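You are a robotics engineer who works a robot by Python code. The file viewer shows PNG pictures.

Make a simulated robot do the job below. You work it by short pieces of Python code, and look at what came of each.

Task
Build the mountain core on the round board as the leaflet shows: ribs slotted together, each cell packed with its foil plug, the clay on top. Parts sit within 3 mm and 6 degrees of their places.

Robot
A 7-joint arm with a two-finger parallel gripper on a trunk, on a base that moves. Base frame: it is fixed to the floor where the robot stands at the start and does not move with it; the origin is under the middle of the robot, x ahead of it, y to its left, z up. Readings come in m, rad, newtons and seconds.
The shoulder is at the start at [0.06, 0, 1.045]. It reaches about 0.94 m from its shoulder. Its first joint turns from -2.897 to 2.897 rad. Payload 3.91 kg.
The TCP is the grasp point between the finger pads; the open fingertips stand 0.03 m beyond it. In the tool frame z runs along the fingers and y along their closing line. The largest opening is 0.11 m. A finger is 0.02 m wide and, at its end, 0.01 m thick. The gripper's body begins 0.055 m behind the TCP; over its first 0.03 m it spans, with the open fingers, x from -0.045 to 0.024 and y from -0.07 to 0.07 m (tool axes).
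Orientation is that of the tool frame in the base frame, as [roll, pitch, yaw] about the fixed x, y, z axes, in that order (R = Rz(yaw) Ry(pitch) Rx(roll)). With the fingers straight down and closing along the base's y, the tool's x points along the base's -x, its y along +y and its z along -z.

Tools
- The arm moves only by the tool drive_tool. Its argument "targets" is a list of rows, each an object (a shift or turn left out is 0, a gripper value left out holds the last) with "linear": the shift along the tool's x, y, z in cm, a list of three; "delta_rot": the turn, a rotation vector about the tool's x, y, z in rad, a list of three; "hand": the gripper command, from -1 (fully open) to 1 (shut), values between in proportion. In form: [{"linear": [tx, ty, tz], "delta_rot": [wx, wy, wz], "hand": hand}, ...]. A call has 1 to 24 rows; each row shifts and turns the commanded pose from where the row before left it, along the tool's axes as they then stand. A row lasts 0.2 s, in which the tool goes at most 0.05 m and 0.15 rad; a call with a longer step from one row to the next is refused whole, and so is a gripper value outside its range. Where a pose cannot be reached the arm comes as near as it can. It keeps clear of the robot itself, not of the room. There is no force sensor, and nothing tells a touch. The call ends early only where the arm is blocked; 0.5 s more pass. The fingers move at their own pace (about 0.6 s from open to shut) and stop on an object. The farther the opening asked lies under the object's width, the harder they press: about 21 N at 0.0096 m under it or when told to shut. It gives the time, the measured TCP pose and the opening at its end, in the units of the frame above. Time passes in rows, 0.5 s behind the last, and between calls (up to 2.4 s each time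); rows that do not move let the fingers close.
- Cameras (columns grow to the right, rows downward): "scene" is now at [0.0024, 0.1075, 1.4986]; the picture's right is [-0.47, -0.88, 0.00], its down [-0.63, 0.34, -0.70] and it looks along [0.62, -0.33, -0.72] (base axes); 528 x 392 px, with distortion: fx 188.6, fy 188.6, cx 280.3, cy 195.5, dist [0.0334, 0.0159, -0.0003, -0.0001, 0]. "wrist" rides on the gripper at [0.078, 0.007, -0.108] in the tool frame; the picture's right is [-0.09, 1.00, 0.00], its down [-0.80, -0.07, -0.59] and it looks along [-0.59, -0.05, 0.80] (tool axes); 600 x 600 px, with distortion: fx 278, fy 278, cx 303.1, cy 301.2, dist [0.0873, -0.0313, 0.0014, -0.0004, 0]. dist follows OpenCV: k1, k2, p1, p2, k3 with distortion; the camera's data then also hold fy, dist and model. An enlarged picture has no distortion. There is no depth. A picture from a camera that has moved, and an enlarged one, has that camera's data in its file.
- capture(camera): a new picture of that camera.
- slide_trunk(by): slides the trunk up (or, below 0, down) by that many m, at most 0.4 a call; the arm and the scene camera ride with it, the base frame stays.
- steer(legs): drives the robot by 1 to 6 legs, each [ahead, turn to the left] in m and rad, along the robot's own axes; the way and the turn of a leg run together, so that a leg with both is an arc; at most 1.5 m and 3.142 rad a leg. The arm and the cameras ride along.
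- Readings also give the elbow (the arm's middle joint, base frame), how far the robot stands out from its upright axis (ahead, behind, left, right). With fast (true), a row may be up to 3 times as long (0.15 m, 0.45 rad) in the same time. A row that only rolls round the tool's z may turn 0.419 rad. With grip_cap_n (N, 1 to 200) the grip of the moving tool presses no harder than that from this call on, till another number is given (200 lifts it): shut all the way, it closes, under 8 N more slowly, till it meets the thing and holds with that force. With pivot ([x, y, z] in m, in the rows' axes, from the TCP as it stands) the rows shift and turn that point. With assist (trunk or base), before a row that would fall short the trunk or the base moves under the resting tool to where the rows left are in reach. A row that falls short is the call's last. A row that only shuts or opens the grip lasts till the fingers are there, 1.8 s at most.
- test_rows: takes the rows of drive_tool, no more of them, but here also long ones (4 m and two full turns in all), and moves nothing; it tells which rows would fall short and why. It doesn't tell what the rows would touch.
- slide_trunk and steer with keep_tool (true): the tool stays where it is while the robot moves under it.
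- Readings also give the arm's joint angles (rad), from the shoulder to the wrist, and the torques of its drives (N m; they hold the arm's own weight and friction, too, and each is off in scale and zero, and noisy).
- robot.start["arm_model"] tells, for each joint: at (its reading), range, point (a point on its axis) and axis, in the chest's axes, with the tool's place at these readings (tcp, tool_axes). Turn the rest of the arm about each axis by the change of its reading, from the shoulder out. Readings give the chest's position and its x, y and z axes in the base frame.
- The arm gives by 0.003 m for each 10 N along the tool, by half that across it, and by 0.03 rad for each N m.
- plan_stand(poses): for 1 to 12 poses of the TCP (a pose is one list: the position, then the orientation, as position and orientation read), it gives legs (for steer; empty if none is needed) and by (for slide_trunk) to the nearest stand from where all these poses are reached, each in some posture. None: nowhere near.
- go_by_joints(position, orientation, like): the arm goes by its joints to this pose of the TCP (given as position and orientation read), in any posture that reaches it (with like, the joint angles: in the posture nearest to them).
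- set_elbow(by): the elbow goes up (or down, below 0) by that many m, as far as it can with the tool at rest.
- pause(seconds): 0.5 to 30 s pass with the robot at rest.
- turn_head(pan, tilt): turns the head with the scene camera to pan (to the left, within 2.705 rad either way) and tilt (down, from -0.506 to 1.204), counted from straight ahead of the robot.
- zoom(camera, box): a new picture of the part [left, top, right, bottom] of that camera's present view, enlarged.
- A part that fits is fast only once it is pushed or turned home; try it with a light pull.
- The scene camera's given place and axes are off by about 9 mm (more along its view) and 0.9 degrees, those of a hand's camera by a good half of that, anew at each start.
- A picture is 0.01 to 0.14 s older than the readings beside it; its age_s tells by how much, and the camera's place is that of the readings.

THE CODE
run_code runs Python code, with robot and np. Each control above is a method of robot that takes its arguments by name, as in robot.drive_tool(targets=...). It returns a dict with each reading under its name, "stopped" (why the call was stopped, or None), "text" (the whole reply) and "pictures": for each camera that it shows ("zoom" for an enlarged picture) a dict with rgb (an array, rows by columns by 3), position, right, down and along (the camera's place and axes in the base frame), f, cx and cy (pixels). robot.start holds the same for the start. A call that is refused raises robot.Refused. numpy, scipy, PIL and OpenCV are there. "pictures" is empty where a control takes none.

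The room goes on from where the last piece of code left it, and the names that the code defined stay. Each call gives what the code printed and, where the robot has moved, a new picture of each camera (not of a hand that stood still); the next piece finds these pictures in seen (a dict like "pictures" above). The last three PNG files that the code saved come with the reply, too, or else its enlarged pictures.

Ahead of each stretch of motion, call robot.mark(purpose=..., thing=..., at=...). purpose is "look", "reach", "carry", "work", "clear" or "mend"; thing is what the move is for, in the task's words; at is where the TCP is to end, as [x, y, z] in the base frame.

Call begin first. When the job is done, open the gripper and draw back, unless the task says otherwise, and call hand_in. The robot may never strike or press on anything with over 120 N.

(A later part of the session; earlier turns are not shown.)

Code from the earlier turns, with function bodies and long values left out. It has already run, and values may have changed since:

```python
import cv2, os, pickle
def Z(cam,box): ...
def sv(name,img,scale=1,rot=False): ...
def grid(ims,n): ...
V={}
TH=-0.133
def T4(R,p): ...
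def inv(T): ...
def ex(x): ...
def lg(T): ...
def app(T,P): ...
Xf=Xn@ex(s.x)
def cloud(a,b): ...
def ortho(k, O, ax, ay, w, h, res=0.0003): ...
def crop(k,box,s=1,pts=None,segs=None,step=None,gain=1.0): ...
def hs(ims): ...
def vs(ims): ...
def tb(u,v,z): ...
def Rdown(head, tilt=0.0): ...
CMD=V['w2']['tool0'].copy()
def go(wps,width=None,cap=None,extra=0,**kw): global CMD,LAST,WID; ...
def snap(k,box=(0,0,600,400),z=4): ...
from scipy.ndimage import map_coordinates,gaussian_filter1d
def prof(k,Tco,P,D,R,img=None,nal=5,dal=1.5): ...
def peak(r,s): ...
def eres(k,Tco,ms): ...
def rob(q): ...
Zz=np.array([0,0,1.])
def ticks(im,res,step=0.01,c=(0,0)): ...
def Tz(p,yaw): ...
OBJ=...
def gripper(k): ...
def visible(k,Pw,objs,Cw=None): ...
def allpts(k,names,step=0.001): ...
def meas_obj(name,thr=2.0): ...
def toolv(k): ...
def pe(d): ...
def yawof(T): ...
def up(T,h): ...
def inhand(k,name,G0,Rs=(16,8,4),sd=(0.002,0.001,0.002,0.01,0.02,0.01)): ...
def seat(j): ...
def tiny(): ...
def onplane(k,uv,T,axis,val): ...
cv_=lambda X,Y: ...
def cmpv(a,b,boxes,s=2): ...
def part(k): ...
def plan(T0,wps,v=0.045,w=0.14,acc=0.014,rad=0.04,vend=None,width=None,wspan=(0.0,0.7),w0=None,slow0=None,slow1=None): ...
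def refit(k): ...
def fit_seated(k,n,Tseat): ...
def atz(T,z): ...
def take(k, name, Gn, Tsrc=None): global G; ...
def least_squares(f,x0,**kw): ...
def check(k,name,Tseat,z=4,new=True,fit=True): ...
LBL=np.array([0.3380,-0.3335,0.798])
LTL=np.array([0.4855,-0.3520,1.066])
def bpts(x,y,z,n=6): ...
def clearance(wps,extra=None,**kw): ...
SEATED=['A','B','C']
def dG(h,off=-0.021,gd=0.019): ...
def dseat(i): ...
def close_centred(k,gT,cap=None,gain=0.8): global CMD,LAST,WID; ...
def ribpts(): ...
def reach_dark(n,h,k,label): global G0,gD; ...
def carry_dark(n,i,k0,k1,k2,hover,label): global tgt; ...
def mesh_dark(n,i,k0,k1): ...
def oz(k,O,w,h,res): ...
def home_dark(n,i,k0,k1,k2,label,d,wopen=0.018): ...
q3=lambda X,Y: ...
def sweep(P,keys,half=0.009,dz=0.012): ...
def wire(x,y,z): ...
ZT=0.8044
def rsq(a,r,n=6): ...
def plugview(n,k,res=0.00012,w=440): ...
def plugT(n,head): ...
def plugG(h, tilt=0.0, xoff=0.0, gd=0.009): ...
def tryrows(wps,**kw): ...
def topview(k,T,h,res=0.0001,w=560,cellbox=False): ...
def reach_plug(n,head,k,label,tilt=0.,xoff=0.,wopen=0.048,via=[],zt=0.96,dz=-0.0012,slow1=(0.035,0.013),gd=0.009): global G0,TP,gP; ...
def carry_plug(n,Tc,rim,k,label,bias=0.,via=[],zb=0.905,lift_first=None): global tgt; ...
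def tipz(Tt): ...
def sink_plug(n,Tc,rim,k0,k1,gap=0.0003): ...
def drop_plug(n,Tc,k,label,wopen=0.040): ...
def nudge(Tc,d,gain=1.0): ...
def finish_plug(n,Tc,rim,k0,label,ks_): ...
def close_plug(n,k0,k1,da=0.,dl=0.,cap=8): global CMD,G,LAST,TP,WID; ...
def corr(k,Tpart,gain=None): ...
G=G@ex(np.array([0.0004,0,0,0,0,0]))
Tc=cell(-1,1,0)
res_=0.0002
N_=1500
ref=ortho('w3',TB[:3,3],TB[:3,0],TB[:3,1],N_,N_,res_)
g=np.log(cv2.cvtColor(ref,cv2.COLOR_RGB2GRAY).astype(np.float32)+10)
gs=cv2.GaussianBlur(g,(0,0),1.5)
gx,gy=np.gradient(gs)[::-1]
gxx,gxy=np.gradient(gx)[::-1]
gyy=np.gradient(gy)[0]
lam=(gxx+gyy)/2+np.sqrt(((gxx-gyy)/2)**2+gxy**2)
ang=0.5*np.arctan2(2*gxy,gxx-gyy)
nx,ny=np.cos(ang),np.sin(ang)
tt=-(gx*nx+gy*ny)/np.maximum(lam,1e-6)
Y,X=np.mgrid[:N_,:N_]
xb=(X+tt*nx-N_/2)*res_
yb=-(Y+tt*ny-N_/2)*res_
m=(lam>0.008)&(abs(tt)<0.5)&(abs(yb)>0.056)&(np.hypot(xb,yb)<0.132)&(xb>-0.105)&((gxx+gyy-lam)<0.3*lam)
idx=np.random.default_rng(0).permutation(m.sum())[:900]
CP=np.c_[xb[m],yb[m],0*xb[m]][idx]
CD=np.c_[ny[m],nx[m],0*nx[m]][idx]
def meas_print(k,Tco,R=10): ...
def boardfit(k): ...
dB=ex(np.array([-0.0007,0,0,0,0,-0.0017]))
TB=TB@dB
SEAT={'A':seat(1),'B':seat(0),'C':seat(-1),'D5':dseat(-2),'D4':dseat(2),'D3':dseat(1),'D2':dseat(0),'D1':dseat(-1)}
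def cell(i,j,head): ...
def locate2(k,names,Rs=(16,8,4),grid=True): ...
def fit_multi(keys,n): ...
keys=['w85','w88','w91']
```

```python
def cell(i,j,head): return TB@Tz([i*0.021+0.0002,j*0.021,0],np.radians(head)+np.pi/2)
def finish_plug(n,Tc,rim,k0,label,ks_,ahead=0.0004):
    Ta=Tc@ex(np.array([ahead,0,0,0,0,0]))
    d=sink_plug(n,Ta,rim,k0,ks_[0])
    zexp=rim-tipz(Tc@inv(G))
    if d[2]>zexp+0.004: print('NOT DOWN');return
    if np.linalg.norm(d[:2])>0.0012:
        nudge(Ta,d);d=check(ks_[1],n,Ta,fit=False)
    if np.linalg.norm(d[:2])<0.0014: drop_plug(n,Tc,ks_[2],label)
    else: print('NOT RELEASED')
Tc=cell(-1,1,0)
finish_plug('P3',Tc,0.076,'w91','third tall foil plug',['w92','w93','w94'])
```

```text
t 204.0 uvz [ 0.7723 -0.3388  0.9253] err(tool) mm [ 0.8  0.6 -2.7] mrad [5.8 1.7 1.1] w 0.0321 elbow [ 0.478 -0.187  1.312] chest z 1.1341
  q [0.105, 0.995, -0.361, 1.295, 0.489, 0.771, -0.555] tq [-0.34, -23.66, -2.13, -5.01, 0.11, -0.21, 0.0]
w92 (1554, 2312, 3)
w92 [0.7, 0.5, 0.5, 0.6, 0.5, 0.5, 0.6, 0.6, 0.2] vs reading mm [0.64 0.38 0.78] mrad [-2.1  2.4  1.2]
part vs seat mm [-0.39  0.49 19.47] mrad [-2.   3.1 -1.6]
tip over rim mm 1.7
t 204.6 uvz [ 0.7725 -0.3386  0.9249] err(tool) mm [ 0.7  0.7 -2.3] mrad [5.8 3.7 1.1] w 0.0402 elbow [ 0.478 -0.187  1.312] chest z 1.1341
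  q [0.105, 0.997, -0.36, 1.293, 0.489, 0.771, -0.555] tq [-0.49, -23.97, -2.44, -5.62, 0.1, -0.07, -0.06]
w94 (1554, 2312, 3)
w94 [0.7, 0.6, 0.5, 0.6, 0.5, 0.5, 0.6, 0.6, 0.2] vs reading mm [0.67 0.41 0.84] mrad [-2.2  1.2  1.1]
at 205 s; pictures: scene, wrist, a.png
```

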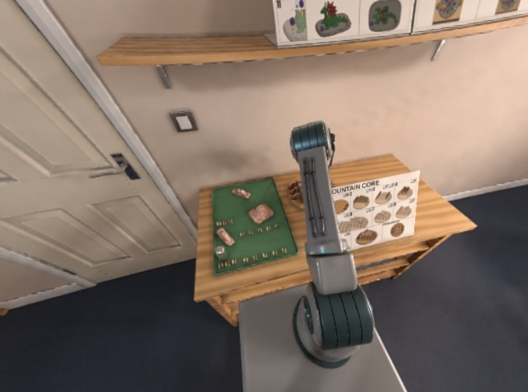

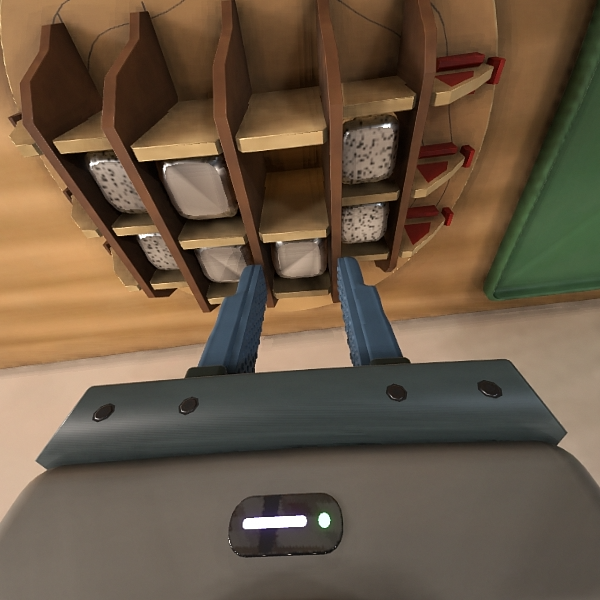

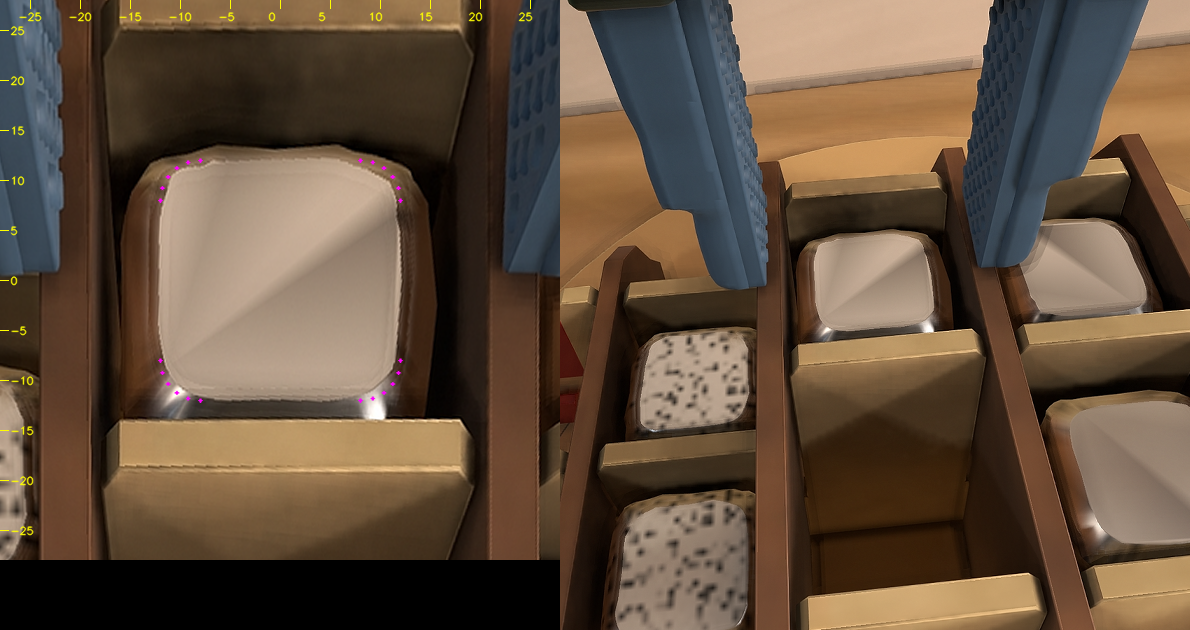

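```python
e=reach_plug('P7',-10,'w95','fourth tall foil plug',wopen=0.048,dz=-0.002,xoff=0.001,via=[T4(Rdown(TH-0.1,0.1),tb(0.70,-0.15,0.96))])
```

```text
rows 20 leaflet clearance 0.073 shelf 0.174
t 209.0 uvz [0.4909 0.1497 0.8943] err(tool) mm [ 1.2  1.2 -1.9] mrad [-0.6  2.   2.1] w 0.0481 elbow [0.307 0.09  1.394] chest z 1.1345
  q [-1.005, 0.724, -0.375, 2.039, 0.559, 0.476, 0.37] tq [-0.16, -18.15, -1.63, -3.01, 0.1, 0.01, -0.05]
w95 (1554, 2312, 3)
tool vs grasp mm [ 1.33  0.76 -0.32] mrad [-0.8  0.6  2. ]
at 209 s; pictures: scene, wrist, a.png
```

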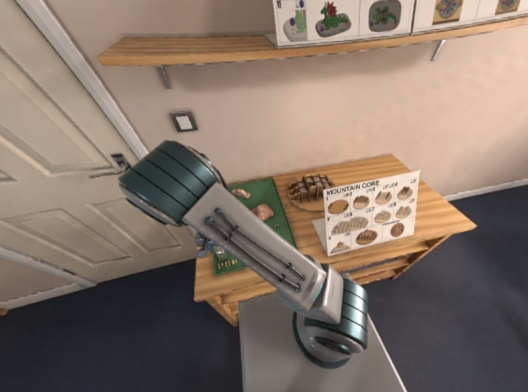

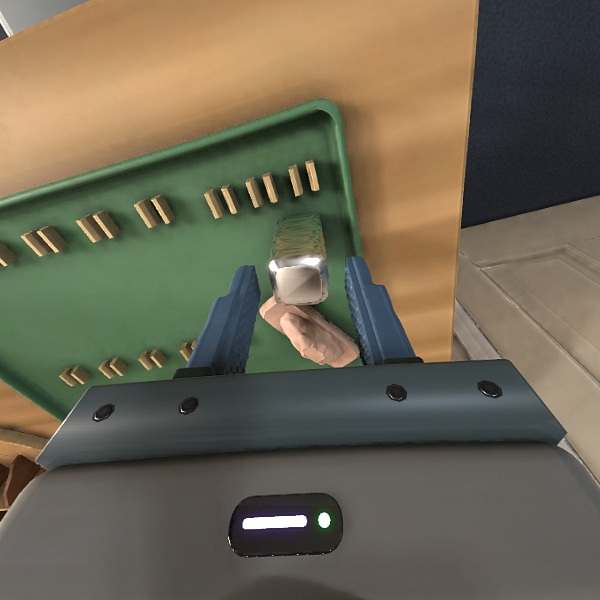

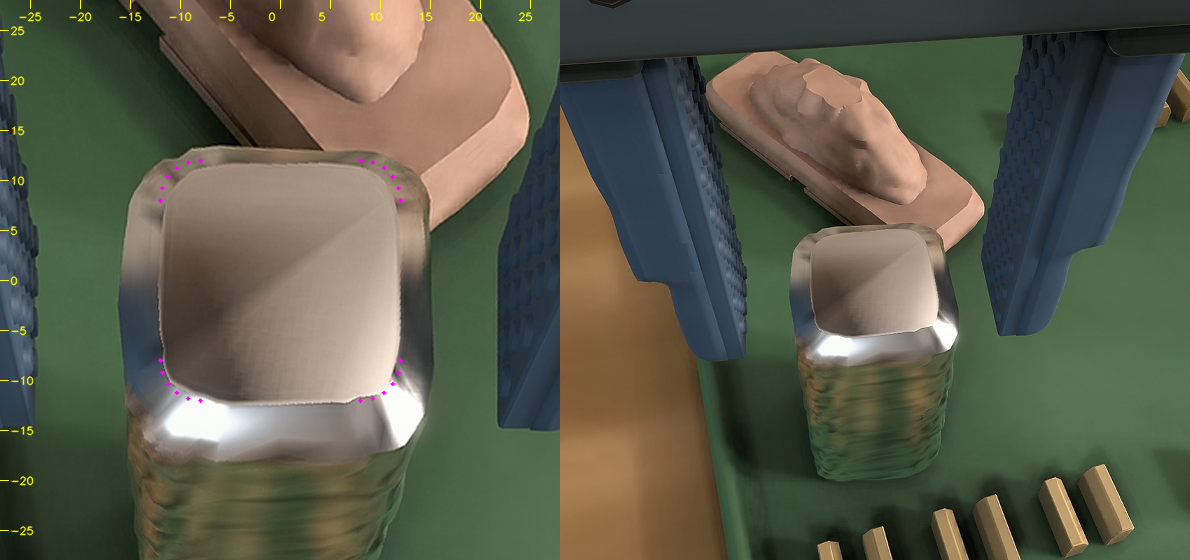

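```python
im=close_plug('P7','w95','w96',-0.3,0.1)
assert abs(LAST['width']-0.032)<0.0012
Tc=cell(-1,-1,0)
d=carry_plug('P7',Tc,0.076,'w97','fourth tall foil plug',zb=0.915,via=[T4(Rdown(TH-0.1),tb(0.69,-0.16,0.915+0.090))])
```

```text
t 210.5 uvz [0.4909 0.1504 0.895 ] err(tool) mm [ 1.3  1.9 -2.6] mrad [-0.6  2.   2.1] w 0.0319 elbow [0.308 0.094 1.397] chest z 1.1345
  q [-1.009, 0.724, -0.375, 2.037, 0.559, 0.478, 0.374] tq [-0.99, -17.16, -2.01, -3.19, 0.05, 0.13, 0.04]
w96 (1554, 2312, 3)
G vs nominal mm [ 1.19  0.3  -0.78] mrad [ 0. -1.  0.]
rows 20 leaflet clearance 0.068 shelf 0.134
t 215.1 uvz [ 0.7312 -0.3365  0.9898] err(tool) mm [ 0.9 -0.5 -1.8] mrad [5.6 2.  5.3] w 0.0319 elbow [ 0.465 -0.166  1.346] chest z 1.1355
  q [0.03, 0.902, -0.494, 1.312, 0.443, 1.035, -0.52] tq [0.2, -22.49, -3.12, -5.91, 0.02, 0.04, -0.05]
w97 (1554, 2312, 3)
w97 [0.6, 0.5, 0.4, 0.5, 0.3, 0.2, 0.4, 0.9, 0.1] vs reading mm [0.08 0.91 0.23] mrad [-2.3 -0.3  1.7]
part vs seat mm [ 0.31  0.42 84.1 ] mrad [-3.1  1.  -7.6]
at 215 s; pictures: scene, wrist, a.png
```

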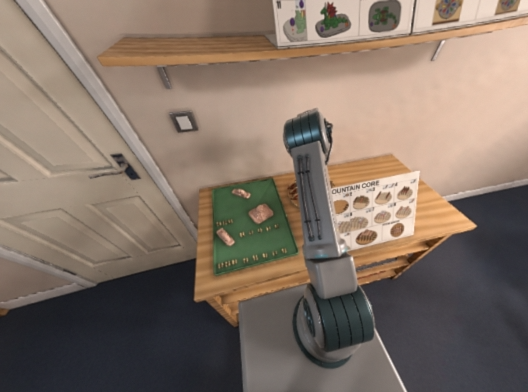

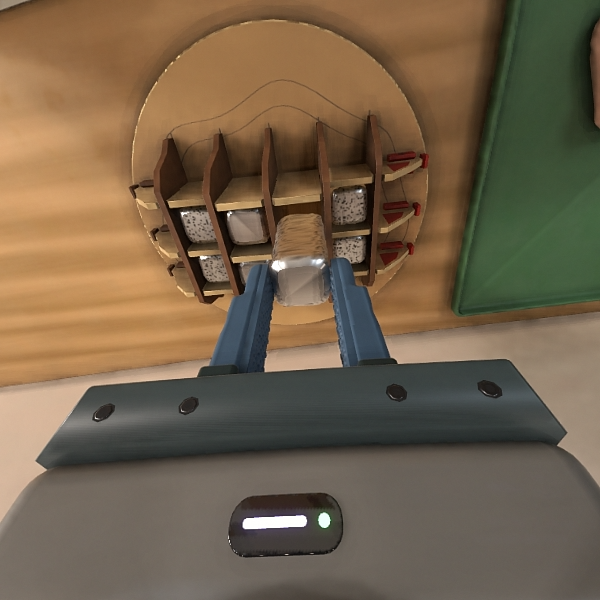

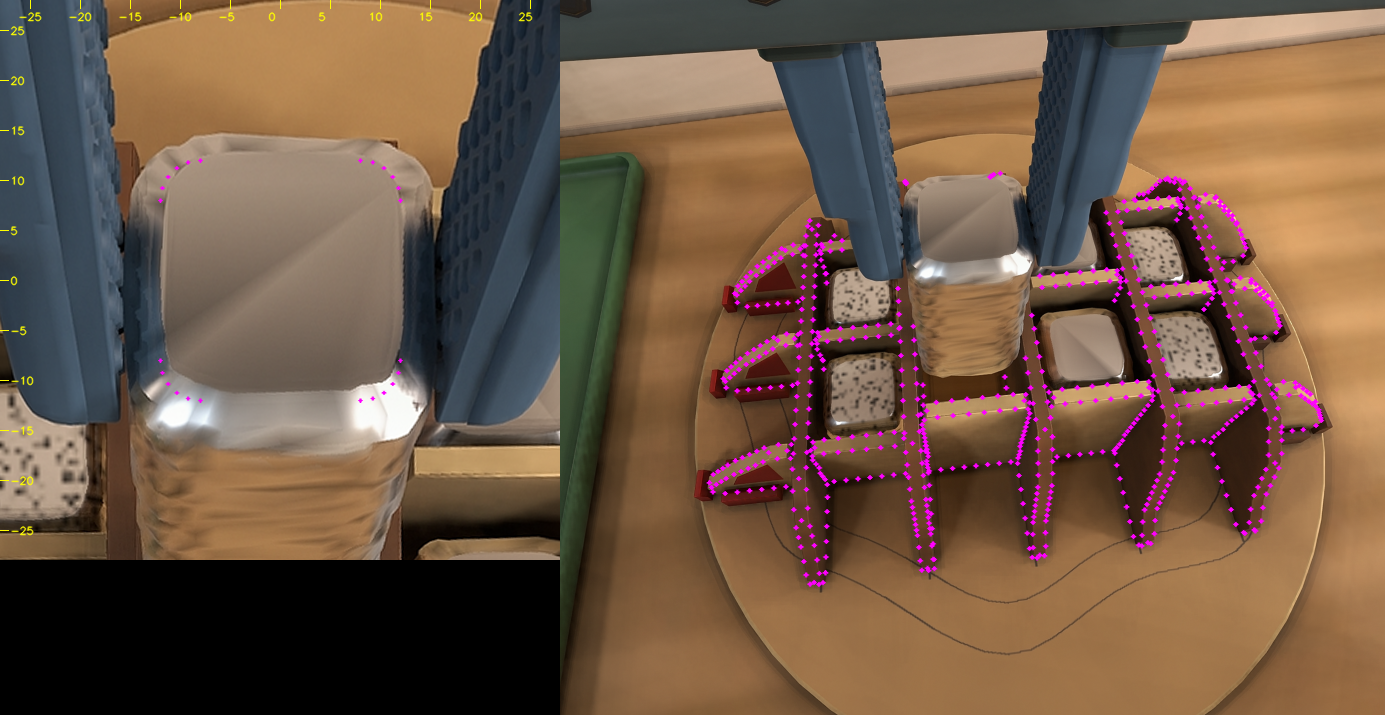

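```python
G=G@ex(np.array([0.0004,0,0.0006,0,0,0]))
finish_plug('P7',Tc,0.076,'w97','fourth tall foil plug',['w98','w99','w100'],ahead=0.0006)
```

```text
t 217.5 uvz [ 0.7318 -0.3369  0.9233] err(tool) mm [ 0.5 -0.4 -1.8] mrad [5.8 1.4 0.3] w 0.0319 elbow [ 0.481 -0.169  1.31 ] chest z 1.1334
  q [0.045, 0.998, -0.463, 1.326, 0.482, 0.929, -0.553] tq [-0.1, -22.99, -3.26, -5.12, -0.03, 0.16, 0.02]
w98 (1554, 2312, 3)
w98 [0.6, 0.6, 0.4, 0.5, 0.4, 0.3, 0.5, 1.0, 0.2] vs reading mm [0.55 1.32 0.43] mrad [-2.   0.9  1.2]
part vs seat mm [ 0.1   0.26 17.78] mrad [-2.9  0.9  0.9]
tip over rim mm 1.9
t 218.5 uvz [ 0.7324 -0.3372  0.923 ] err(tool) mm [-0.1 -0.6 -1.5] mrad [-2.4  1.4  1.3] w 0.0397 elbow [ 0.481 -0.174  1.313] chest z 1.1334
  q [0.051, 0.998, -0.459, 1.323, 0.485, 0.932, -0.557] tq [-0.36, -23.44, -3.21, -5.01, 0.04, 0.07, -0.06]
w100 (1554, 2312, 3)
w100 [0.6, 0.6, 0.4, 0.5, 0.4, 0.4, 0.4, 0.8, 0.2] vs reading mm [0.18 1.35 0.31] mrad [-0.8 -0.8  1.3]
at 219 s; pictures: scene, wrist, a.png
```

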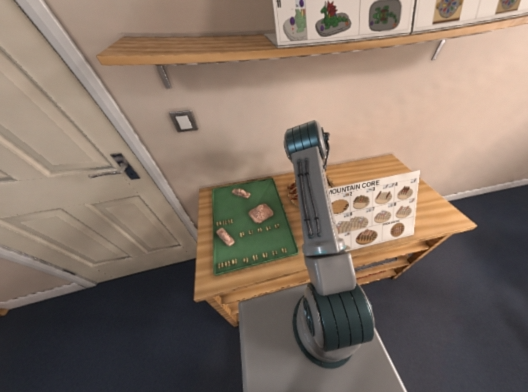

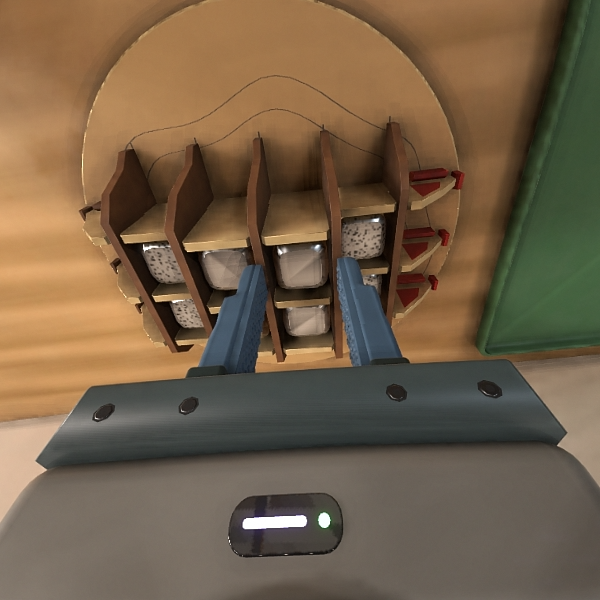

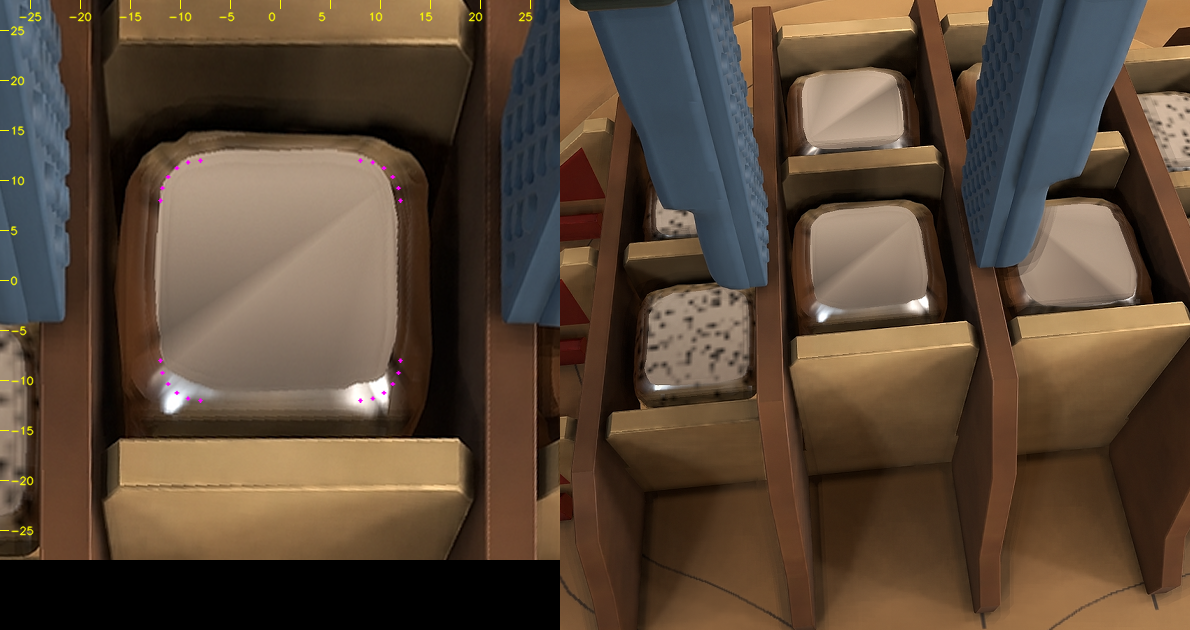

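```python
def btool(x,y,tip): return TB@T4(Rdown(np.pi/2),[x,y,tip+0.030])
robot.mark(purpose='mend',thing='second tall foil plug',at=list(btool(0.0217,-0.054,0.013)[:3,3]))
wps=[up(CMD,0.016),btool(0.0217,-0.060,0.092),btool(0.0217,-0.060,0.082)]
kw=dict(rad=0.008,width=0.0,wspan=(0.1,0.8),v=0.02,acc=0.008)
clearance(wps+[btool(0.0217,-0.060,0.013)],**kw)
r=go(wps,extra=1,**kw)
snap('w101',z=4);locate2('w101',SEATED)
print(pe(lg(inv(btool(0.0217,-0.060,0.082))@toolv('w101'))))
sv('a.png',crop('w101',[400,200,1900,1500],0.5,pts=allpts('w101',SEATED,0.005))[::-1,::-1])
```

```text
rows 11 leaflet clearance 0.043 shelf 0.203
t 220.6 uvz [ 0.6869 -0.3751  0.9305] err(tool) mm [ 2.  -0.4 -3.3] mrad [1.6 1.  2.3] w 0.0002 elbow [ 0.464 -0.191  1.335] chest z 1.1351
  q [0.101, 0.934, -0.478, 1.463, 0.504, 0.869, -0.677] tq [-1.02, -22.35, -3.38, -5.15, -0.05, -0.03, 0.03]
w101 (1554, 2312, 3)
w101 [0.5, 0.7, 0.6, 0.4, 0.4, 0.3, 0.7, 0.5, 0.1] vs reading mm [0.26 0.81 0.9 ] mrad [-0.5 -0.2  1.2]
mm [ 2.52  0.15 -1.73] mrad [ 1.1 -0.4  3.5]
at 221 s; pictures: scene, wrist, a.png
```

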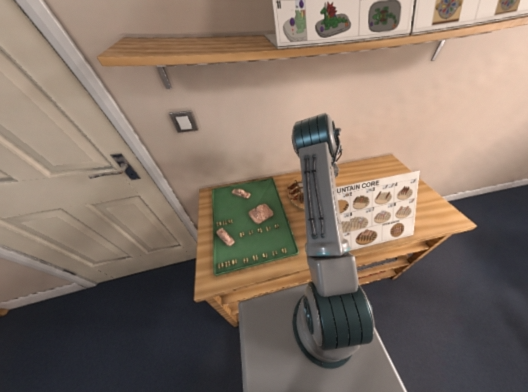

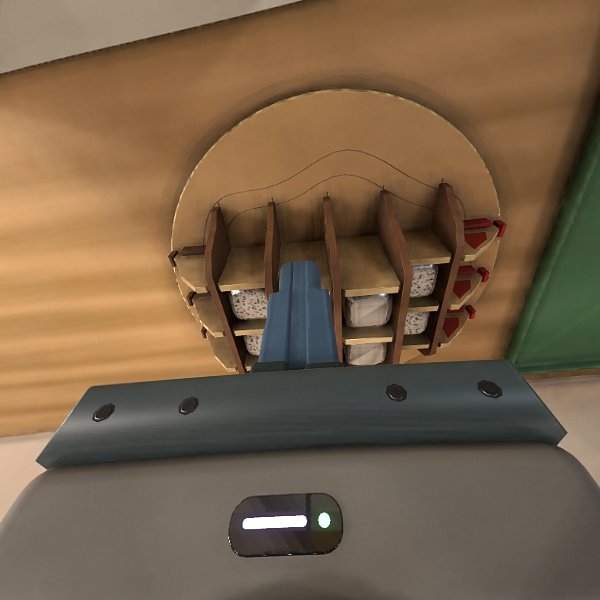

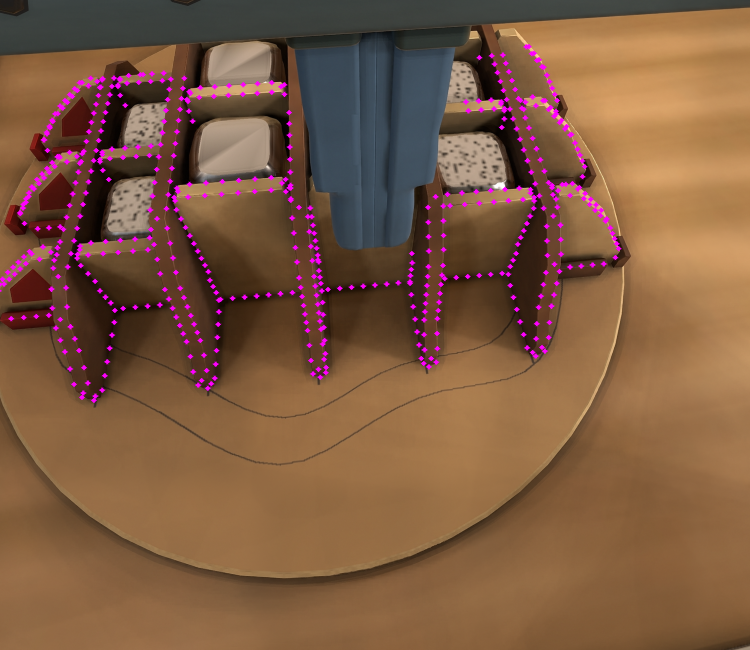

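```python
def btool(x,y,tip,t=0.012):
    R=Rdown(np.pi/2,t);return TB@T4(R,np.array([x,y,tip])-0.030*R[:,2])
def rel(k): 
    p=app(inv(TB)@toolv(k),[-0.01,0,0.03]);print('finger front tip edge in board frame mm',np.round(p*1000,2));return p
G=np.eye(4)
r=go([corr('w101',btool(0.0217,-0.0585,0.008))],v=0.015,acc=0.008,extra=1)
snap('w102',z=4);locate2('w102',SEATED);p=rel('w102')
for n in ['C']: fit_multi(['w102'],n)
sv('a.png',crop('w102',[400,200,1900,1500],0.5,pts=allpts('w102',SEATED,0.005))[::-1,::-1])
```

```text
t 222.3 uvz [ 0.6914 -0.3756  0.8554] err(tool) mm [ 0.2 -0.1 -2.2] mrad [4.1 2.9 3.6] w 0.0002 elbow [ 0.484 -0.199  1.29 ] chest z 1.1351
  q [0.138, 1.063, -0.415, 1.431, 0.539, 0.754, -0.695] tq [-0.52, -23.42, -2.91, -3.75, 0.09, -0.03, -0.05]
w102 (1554, 2312, 3)
w102 [2.6, 0.7, 0.8, 0.7, 0.6, 0.8, 0.6, 0.2] vs reading mm [1.07 1.2  1.19] mrad [-0.8 -0.1  0.6]
finger front tip edge in board frame mm [ 21.11 -48.37   8.69]
C along,across,up mm [ 0.6   0.   -0.48] lean,yaw mrad [5.7 0.4]
at 222 s; pictures: scene, wrist, a.png
```

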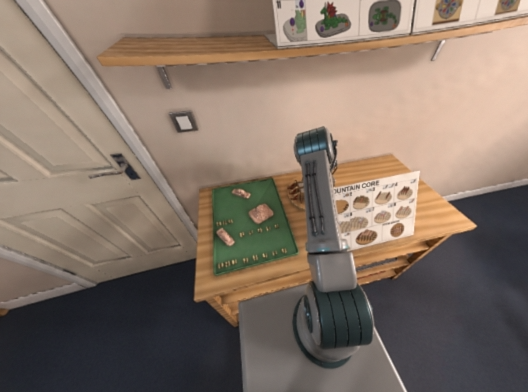

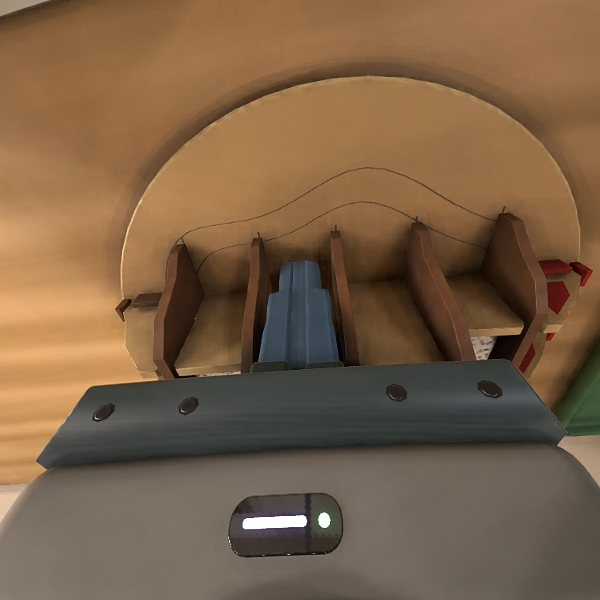

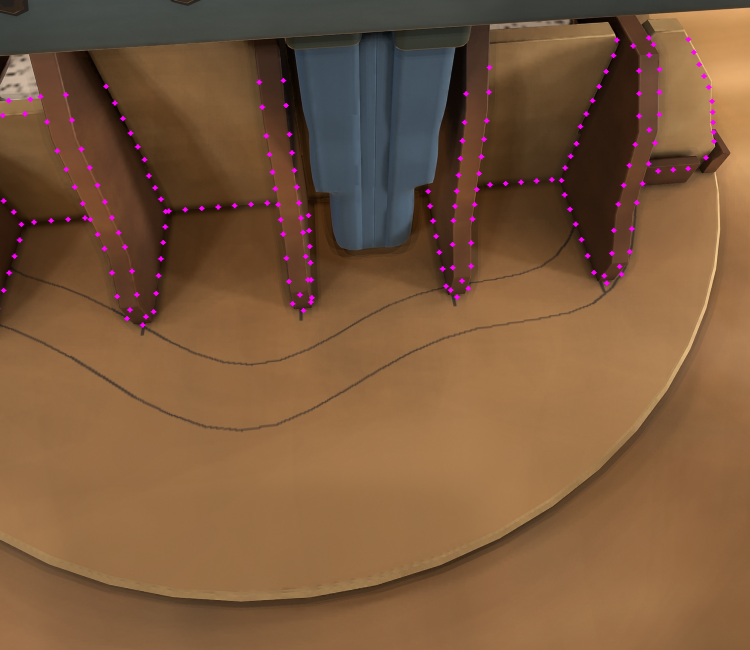

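```python
C=CMD.copy();C[:3,3]+=TB[:3,1]*0.0052
r=go([C],v=0.002,acc=0.002,extra=1)
snap('w103',z=4);locate2('w103',[n for n in SEATED if n!='C']);p=rel('w103')
fit_multi(['w103'],'C')
sv('a.png',hs([ticks(ortho(k,app(TB,[-0.021,-0.05,0]),TB[:3,0],TB[:3,1],500,400,0.0001),0.0001,0.005,c=(-0.021,-0.05)) for k in ('w102','w103')]))
```

```text
t 223.7 uvz [ 0.6953 -0.3744  0.8539] err(tool) mm [ 1.7  1.4 -0.7] mrad [4.  5.9 3.6] w 0.0002 elbow [ 0.486 -0.204  1.284] chest z 1.1351
  q [0.138, 1.072, -0.419, 1.407, 0.536, 0.77, -0.682] tq [-0.06, -23.43, -2.75, -5.71, 0.25, -0.49, -0.05]
w103 (1554, 2312, 3)
w103 [2.1, 1.8, 1.2, 0.6, 1.3, 1.2, 0.2] vs reading mm [ 0.53  0.02 -0.44] mrad [-1.2 -3.6  1.1]
finger front tip edge in board frame mm [ 21.32 -44.2    9.35]
C along,across,up mm [ 0.58  0.55 -0.08] lean,yaw mrad [-18.7   0.5]
at 224 s; pictures: scene, wrist, a.png
```

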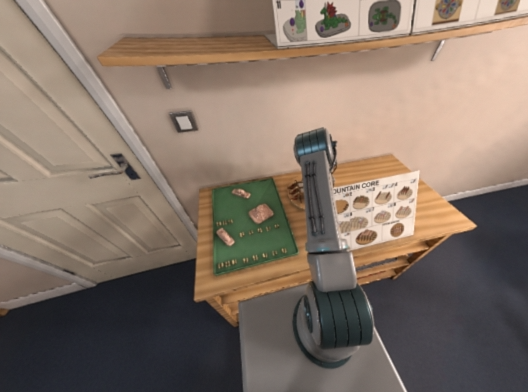

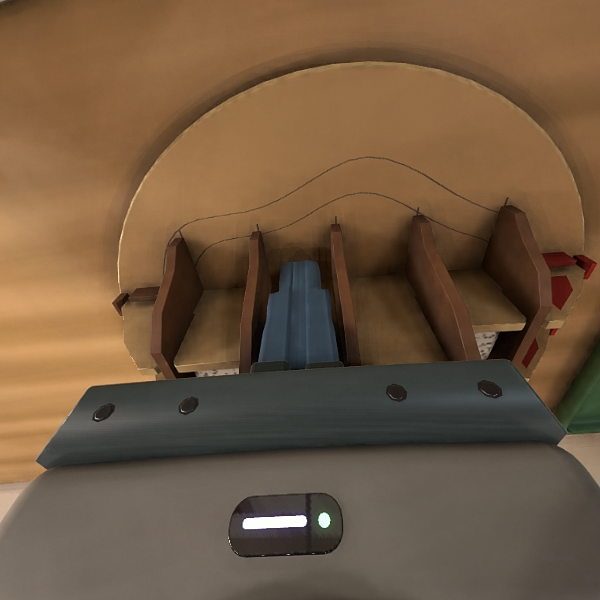

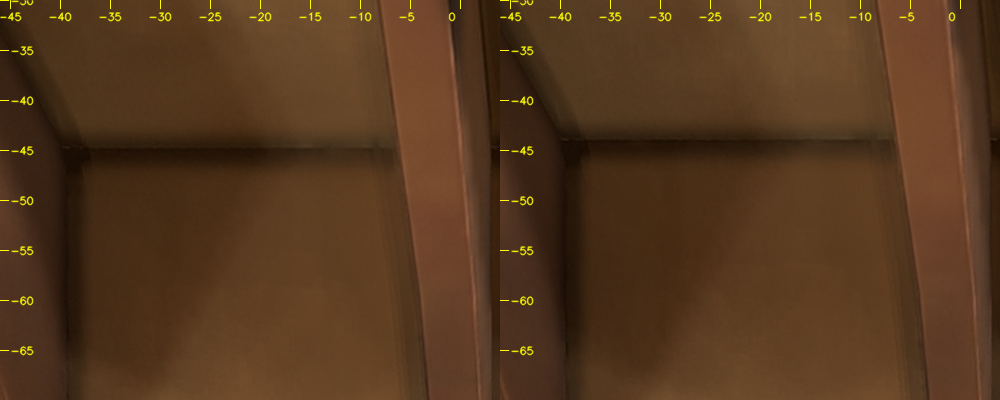

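```python
def side(k,O,dirv,w,h,res): return ticks(ortho(k,O,dirv,Zz,w,h,res),res)
ims=[]
for ks_,O in [(('w65','w17','w95'),(0.575,0.118)),(('w52','w3','w58'),(0.835,0.03)),(('w3','w12','w77'),(0.672,-0.05))]:
    ims.append(hs([ticks(oz(k,(O[0],O[1],ZT+0.014),600,600,0.00025),0.00025) for k in ks_]))
sv('a.png',vs(ims))
```

```text
at 224 s; pictures: a.png
```

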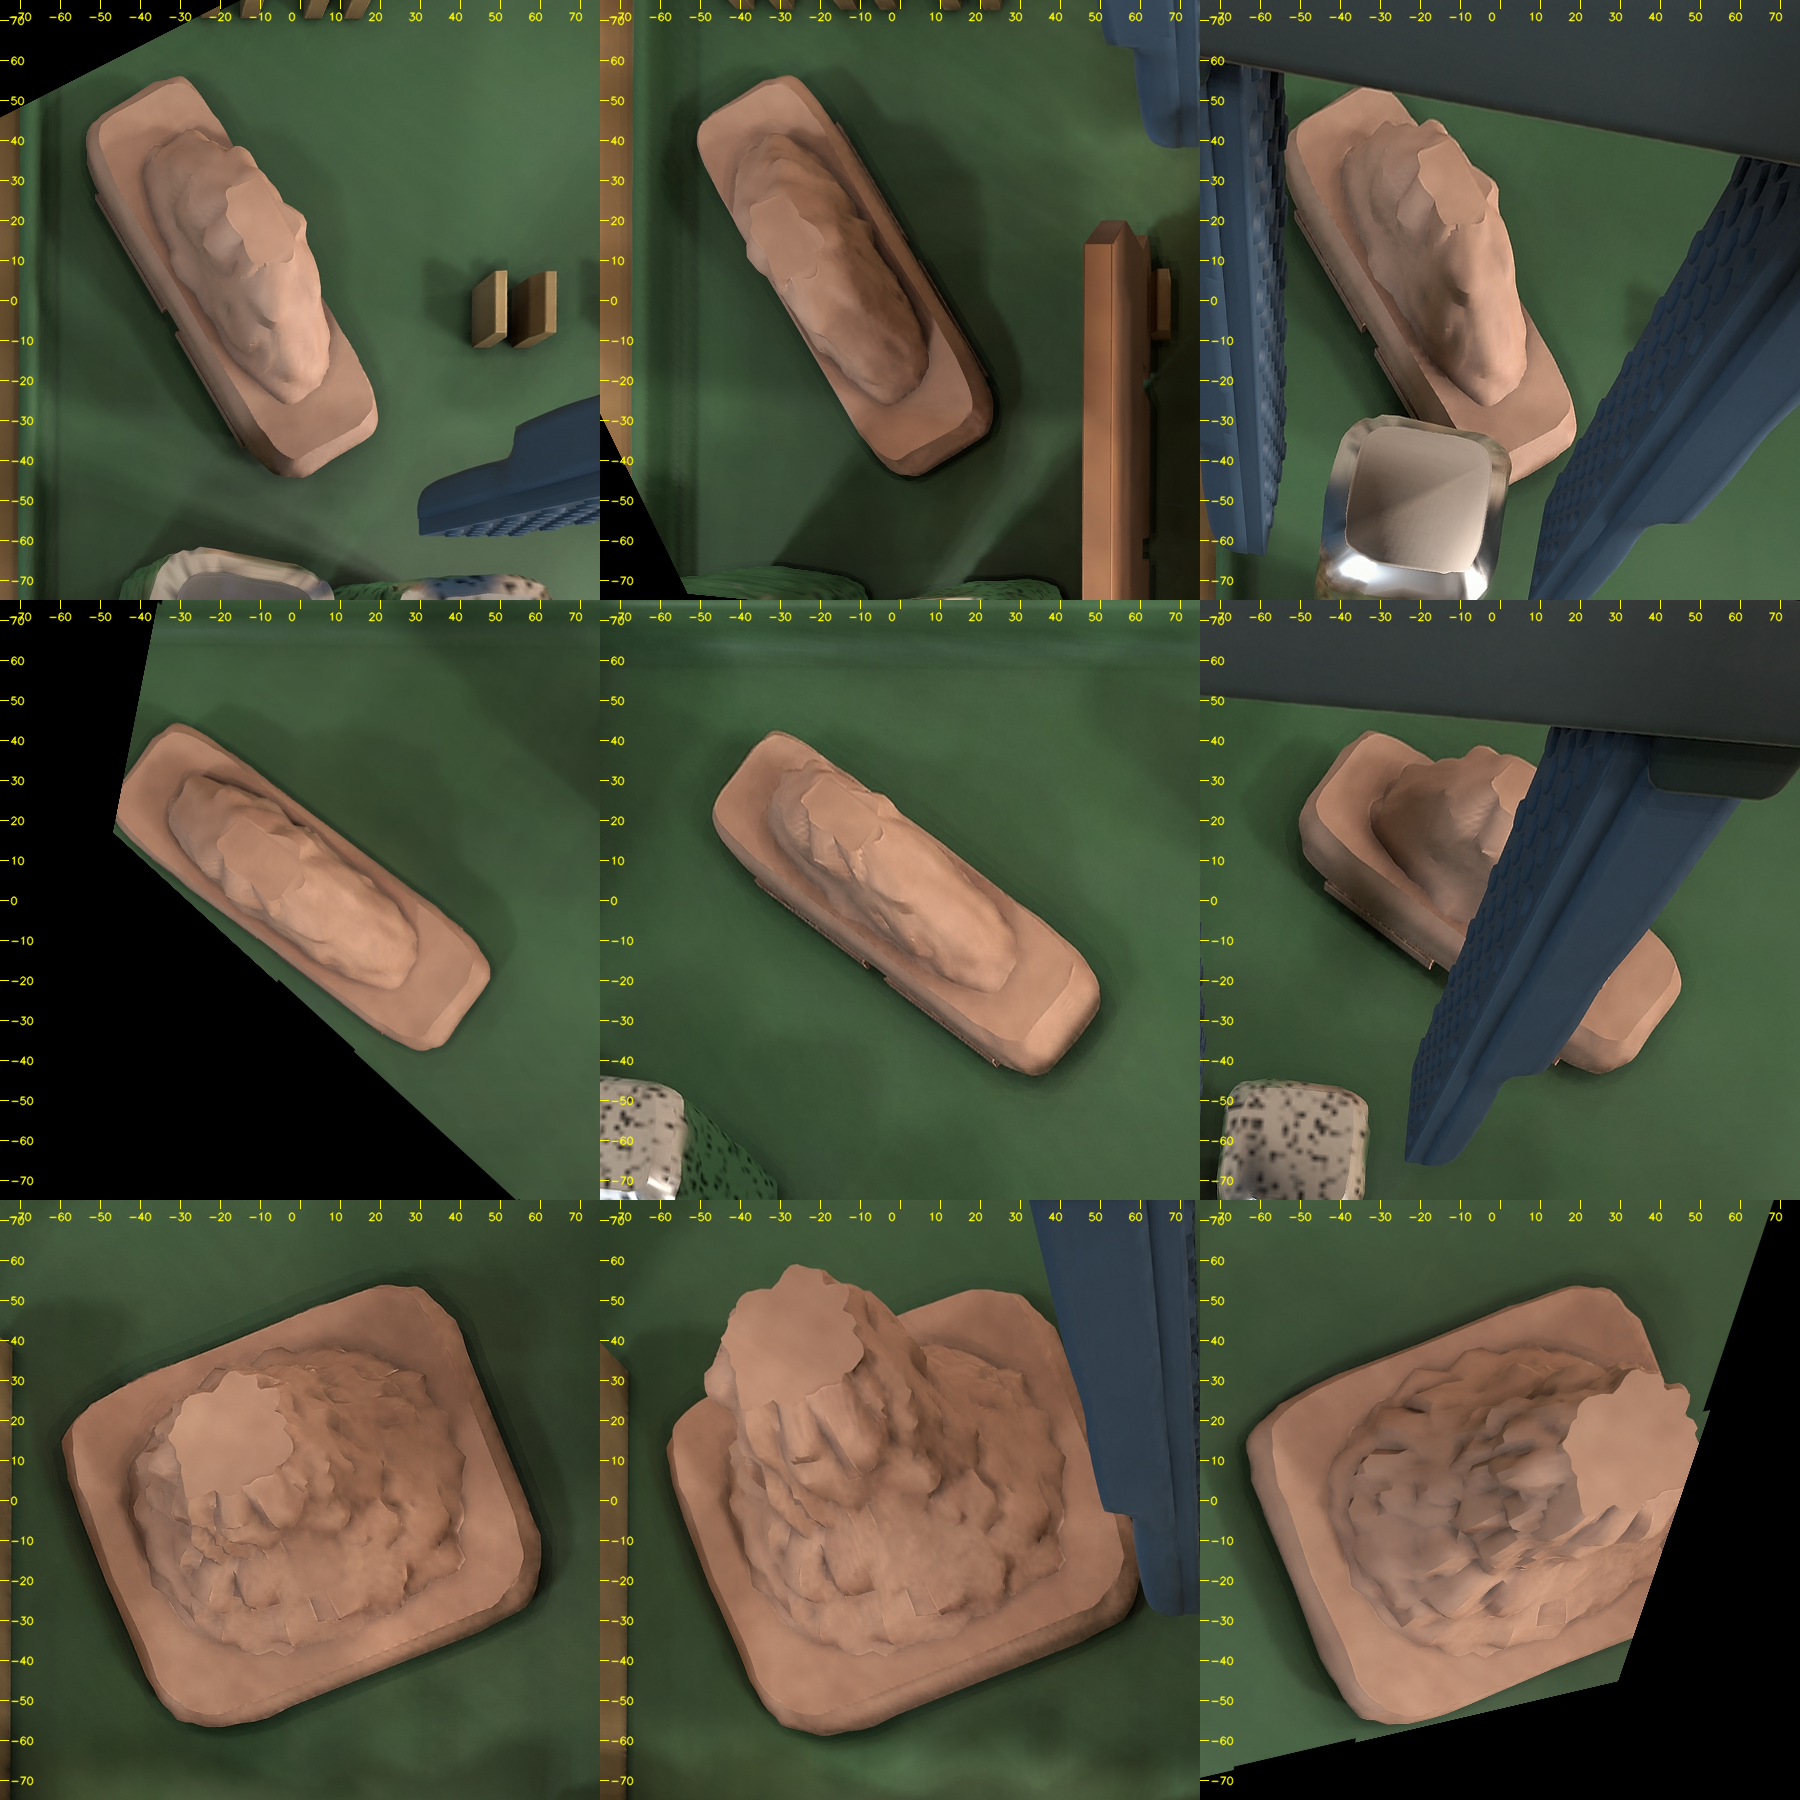

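```python
z=Z('scene',[362,170,450,236]);sv('b.png',z['rgb'],2)
Lup=(LTL-LBL)/np.linalg.norm(LTL-LBL)
P=np.vstack([cloud('w1','w2'),cloud('w0','w2')]);Lf=P[(P[:,1]<-0.36)&(P[:,0]<0.5)&(P[:,2]>0.82)]
for _ in range(3):
    c0_=Lf.mean(0);nrm=np.linalg.svd(Lf-c0_,full_matrices=False)[2][2];Lf=Lf[abs((Lf-c0_)@nrm)<max(0.0005,2*np.std((Lf-c0_)@nrm))]
nrm*=np.sign(nrm[2]);lr=np.cross(Zz,nrm);lr/=np.linalg.norm(lr);lu=np.cross(nrm,lr);O_=LBL-nrm*((LBL-c0_)@nrm)
a=ortho('w2',O_+lr*0.338+lu*0.048,lr,lu,900,700,0.00008)
b=ortho('w1',O_+lr*0.19+lu*0.055,lr,lu,900,700,0.0001)
c_=ortho('w0',O_+lr*0.36+lu*0.135,lr,lu,900,700,0.00012)
d_=ortho('w1',O_+lr*0.06+lu*0.045,lr,lu,900,700,0.0001)
sv('a.png',grid([a,b,c_,d_],2))
```

```text
at 224 s; pictures: b.png, a.png
```

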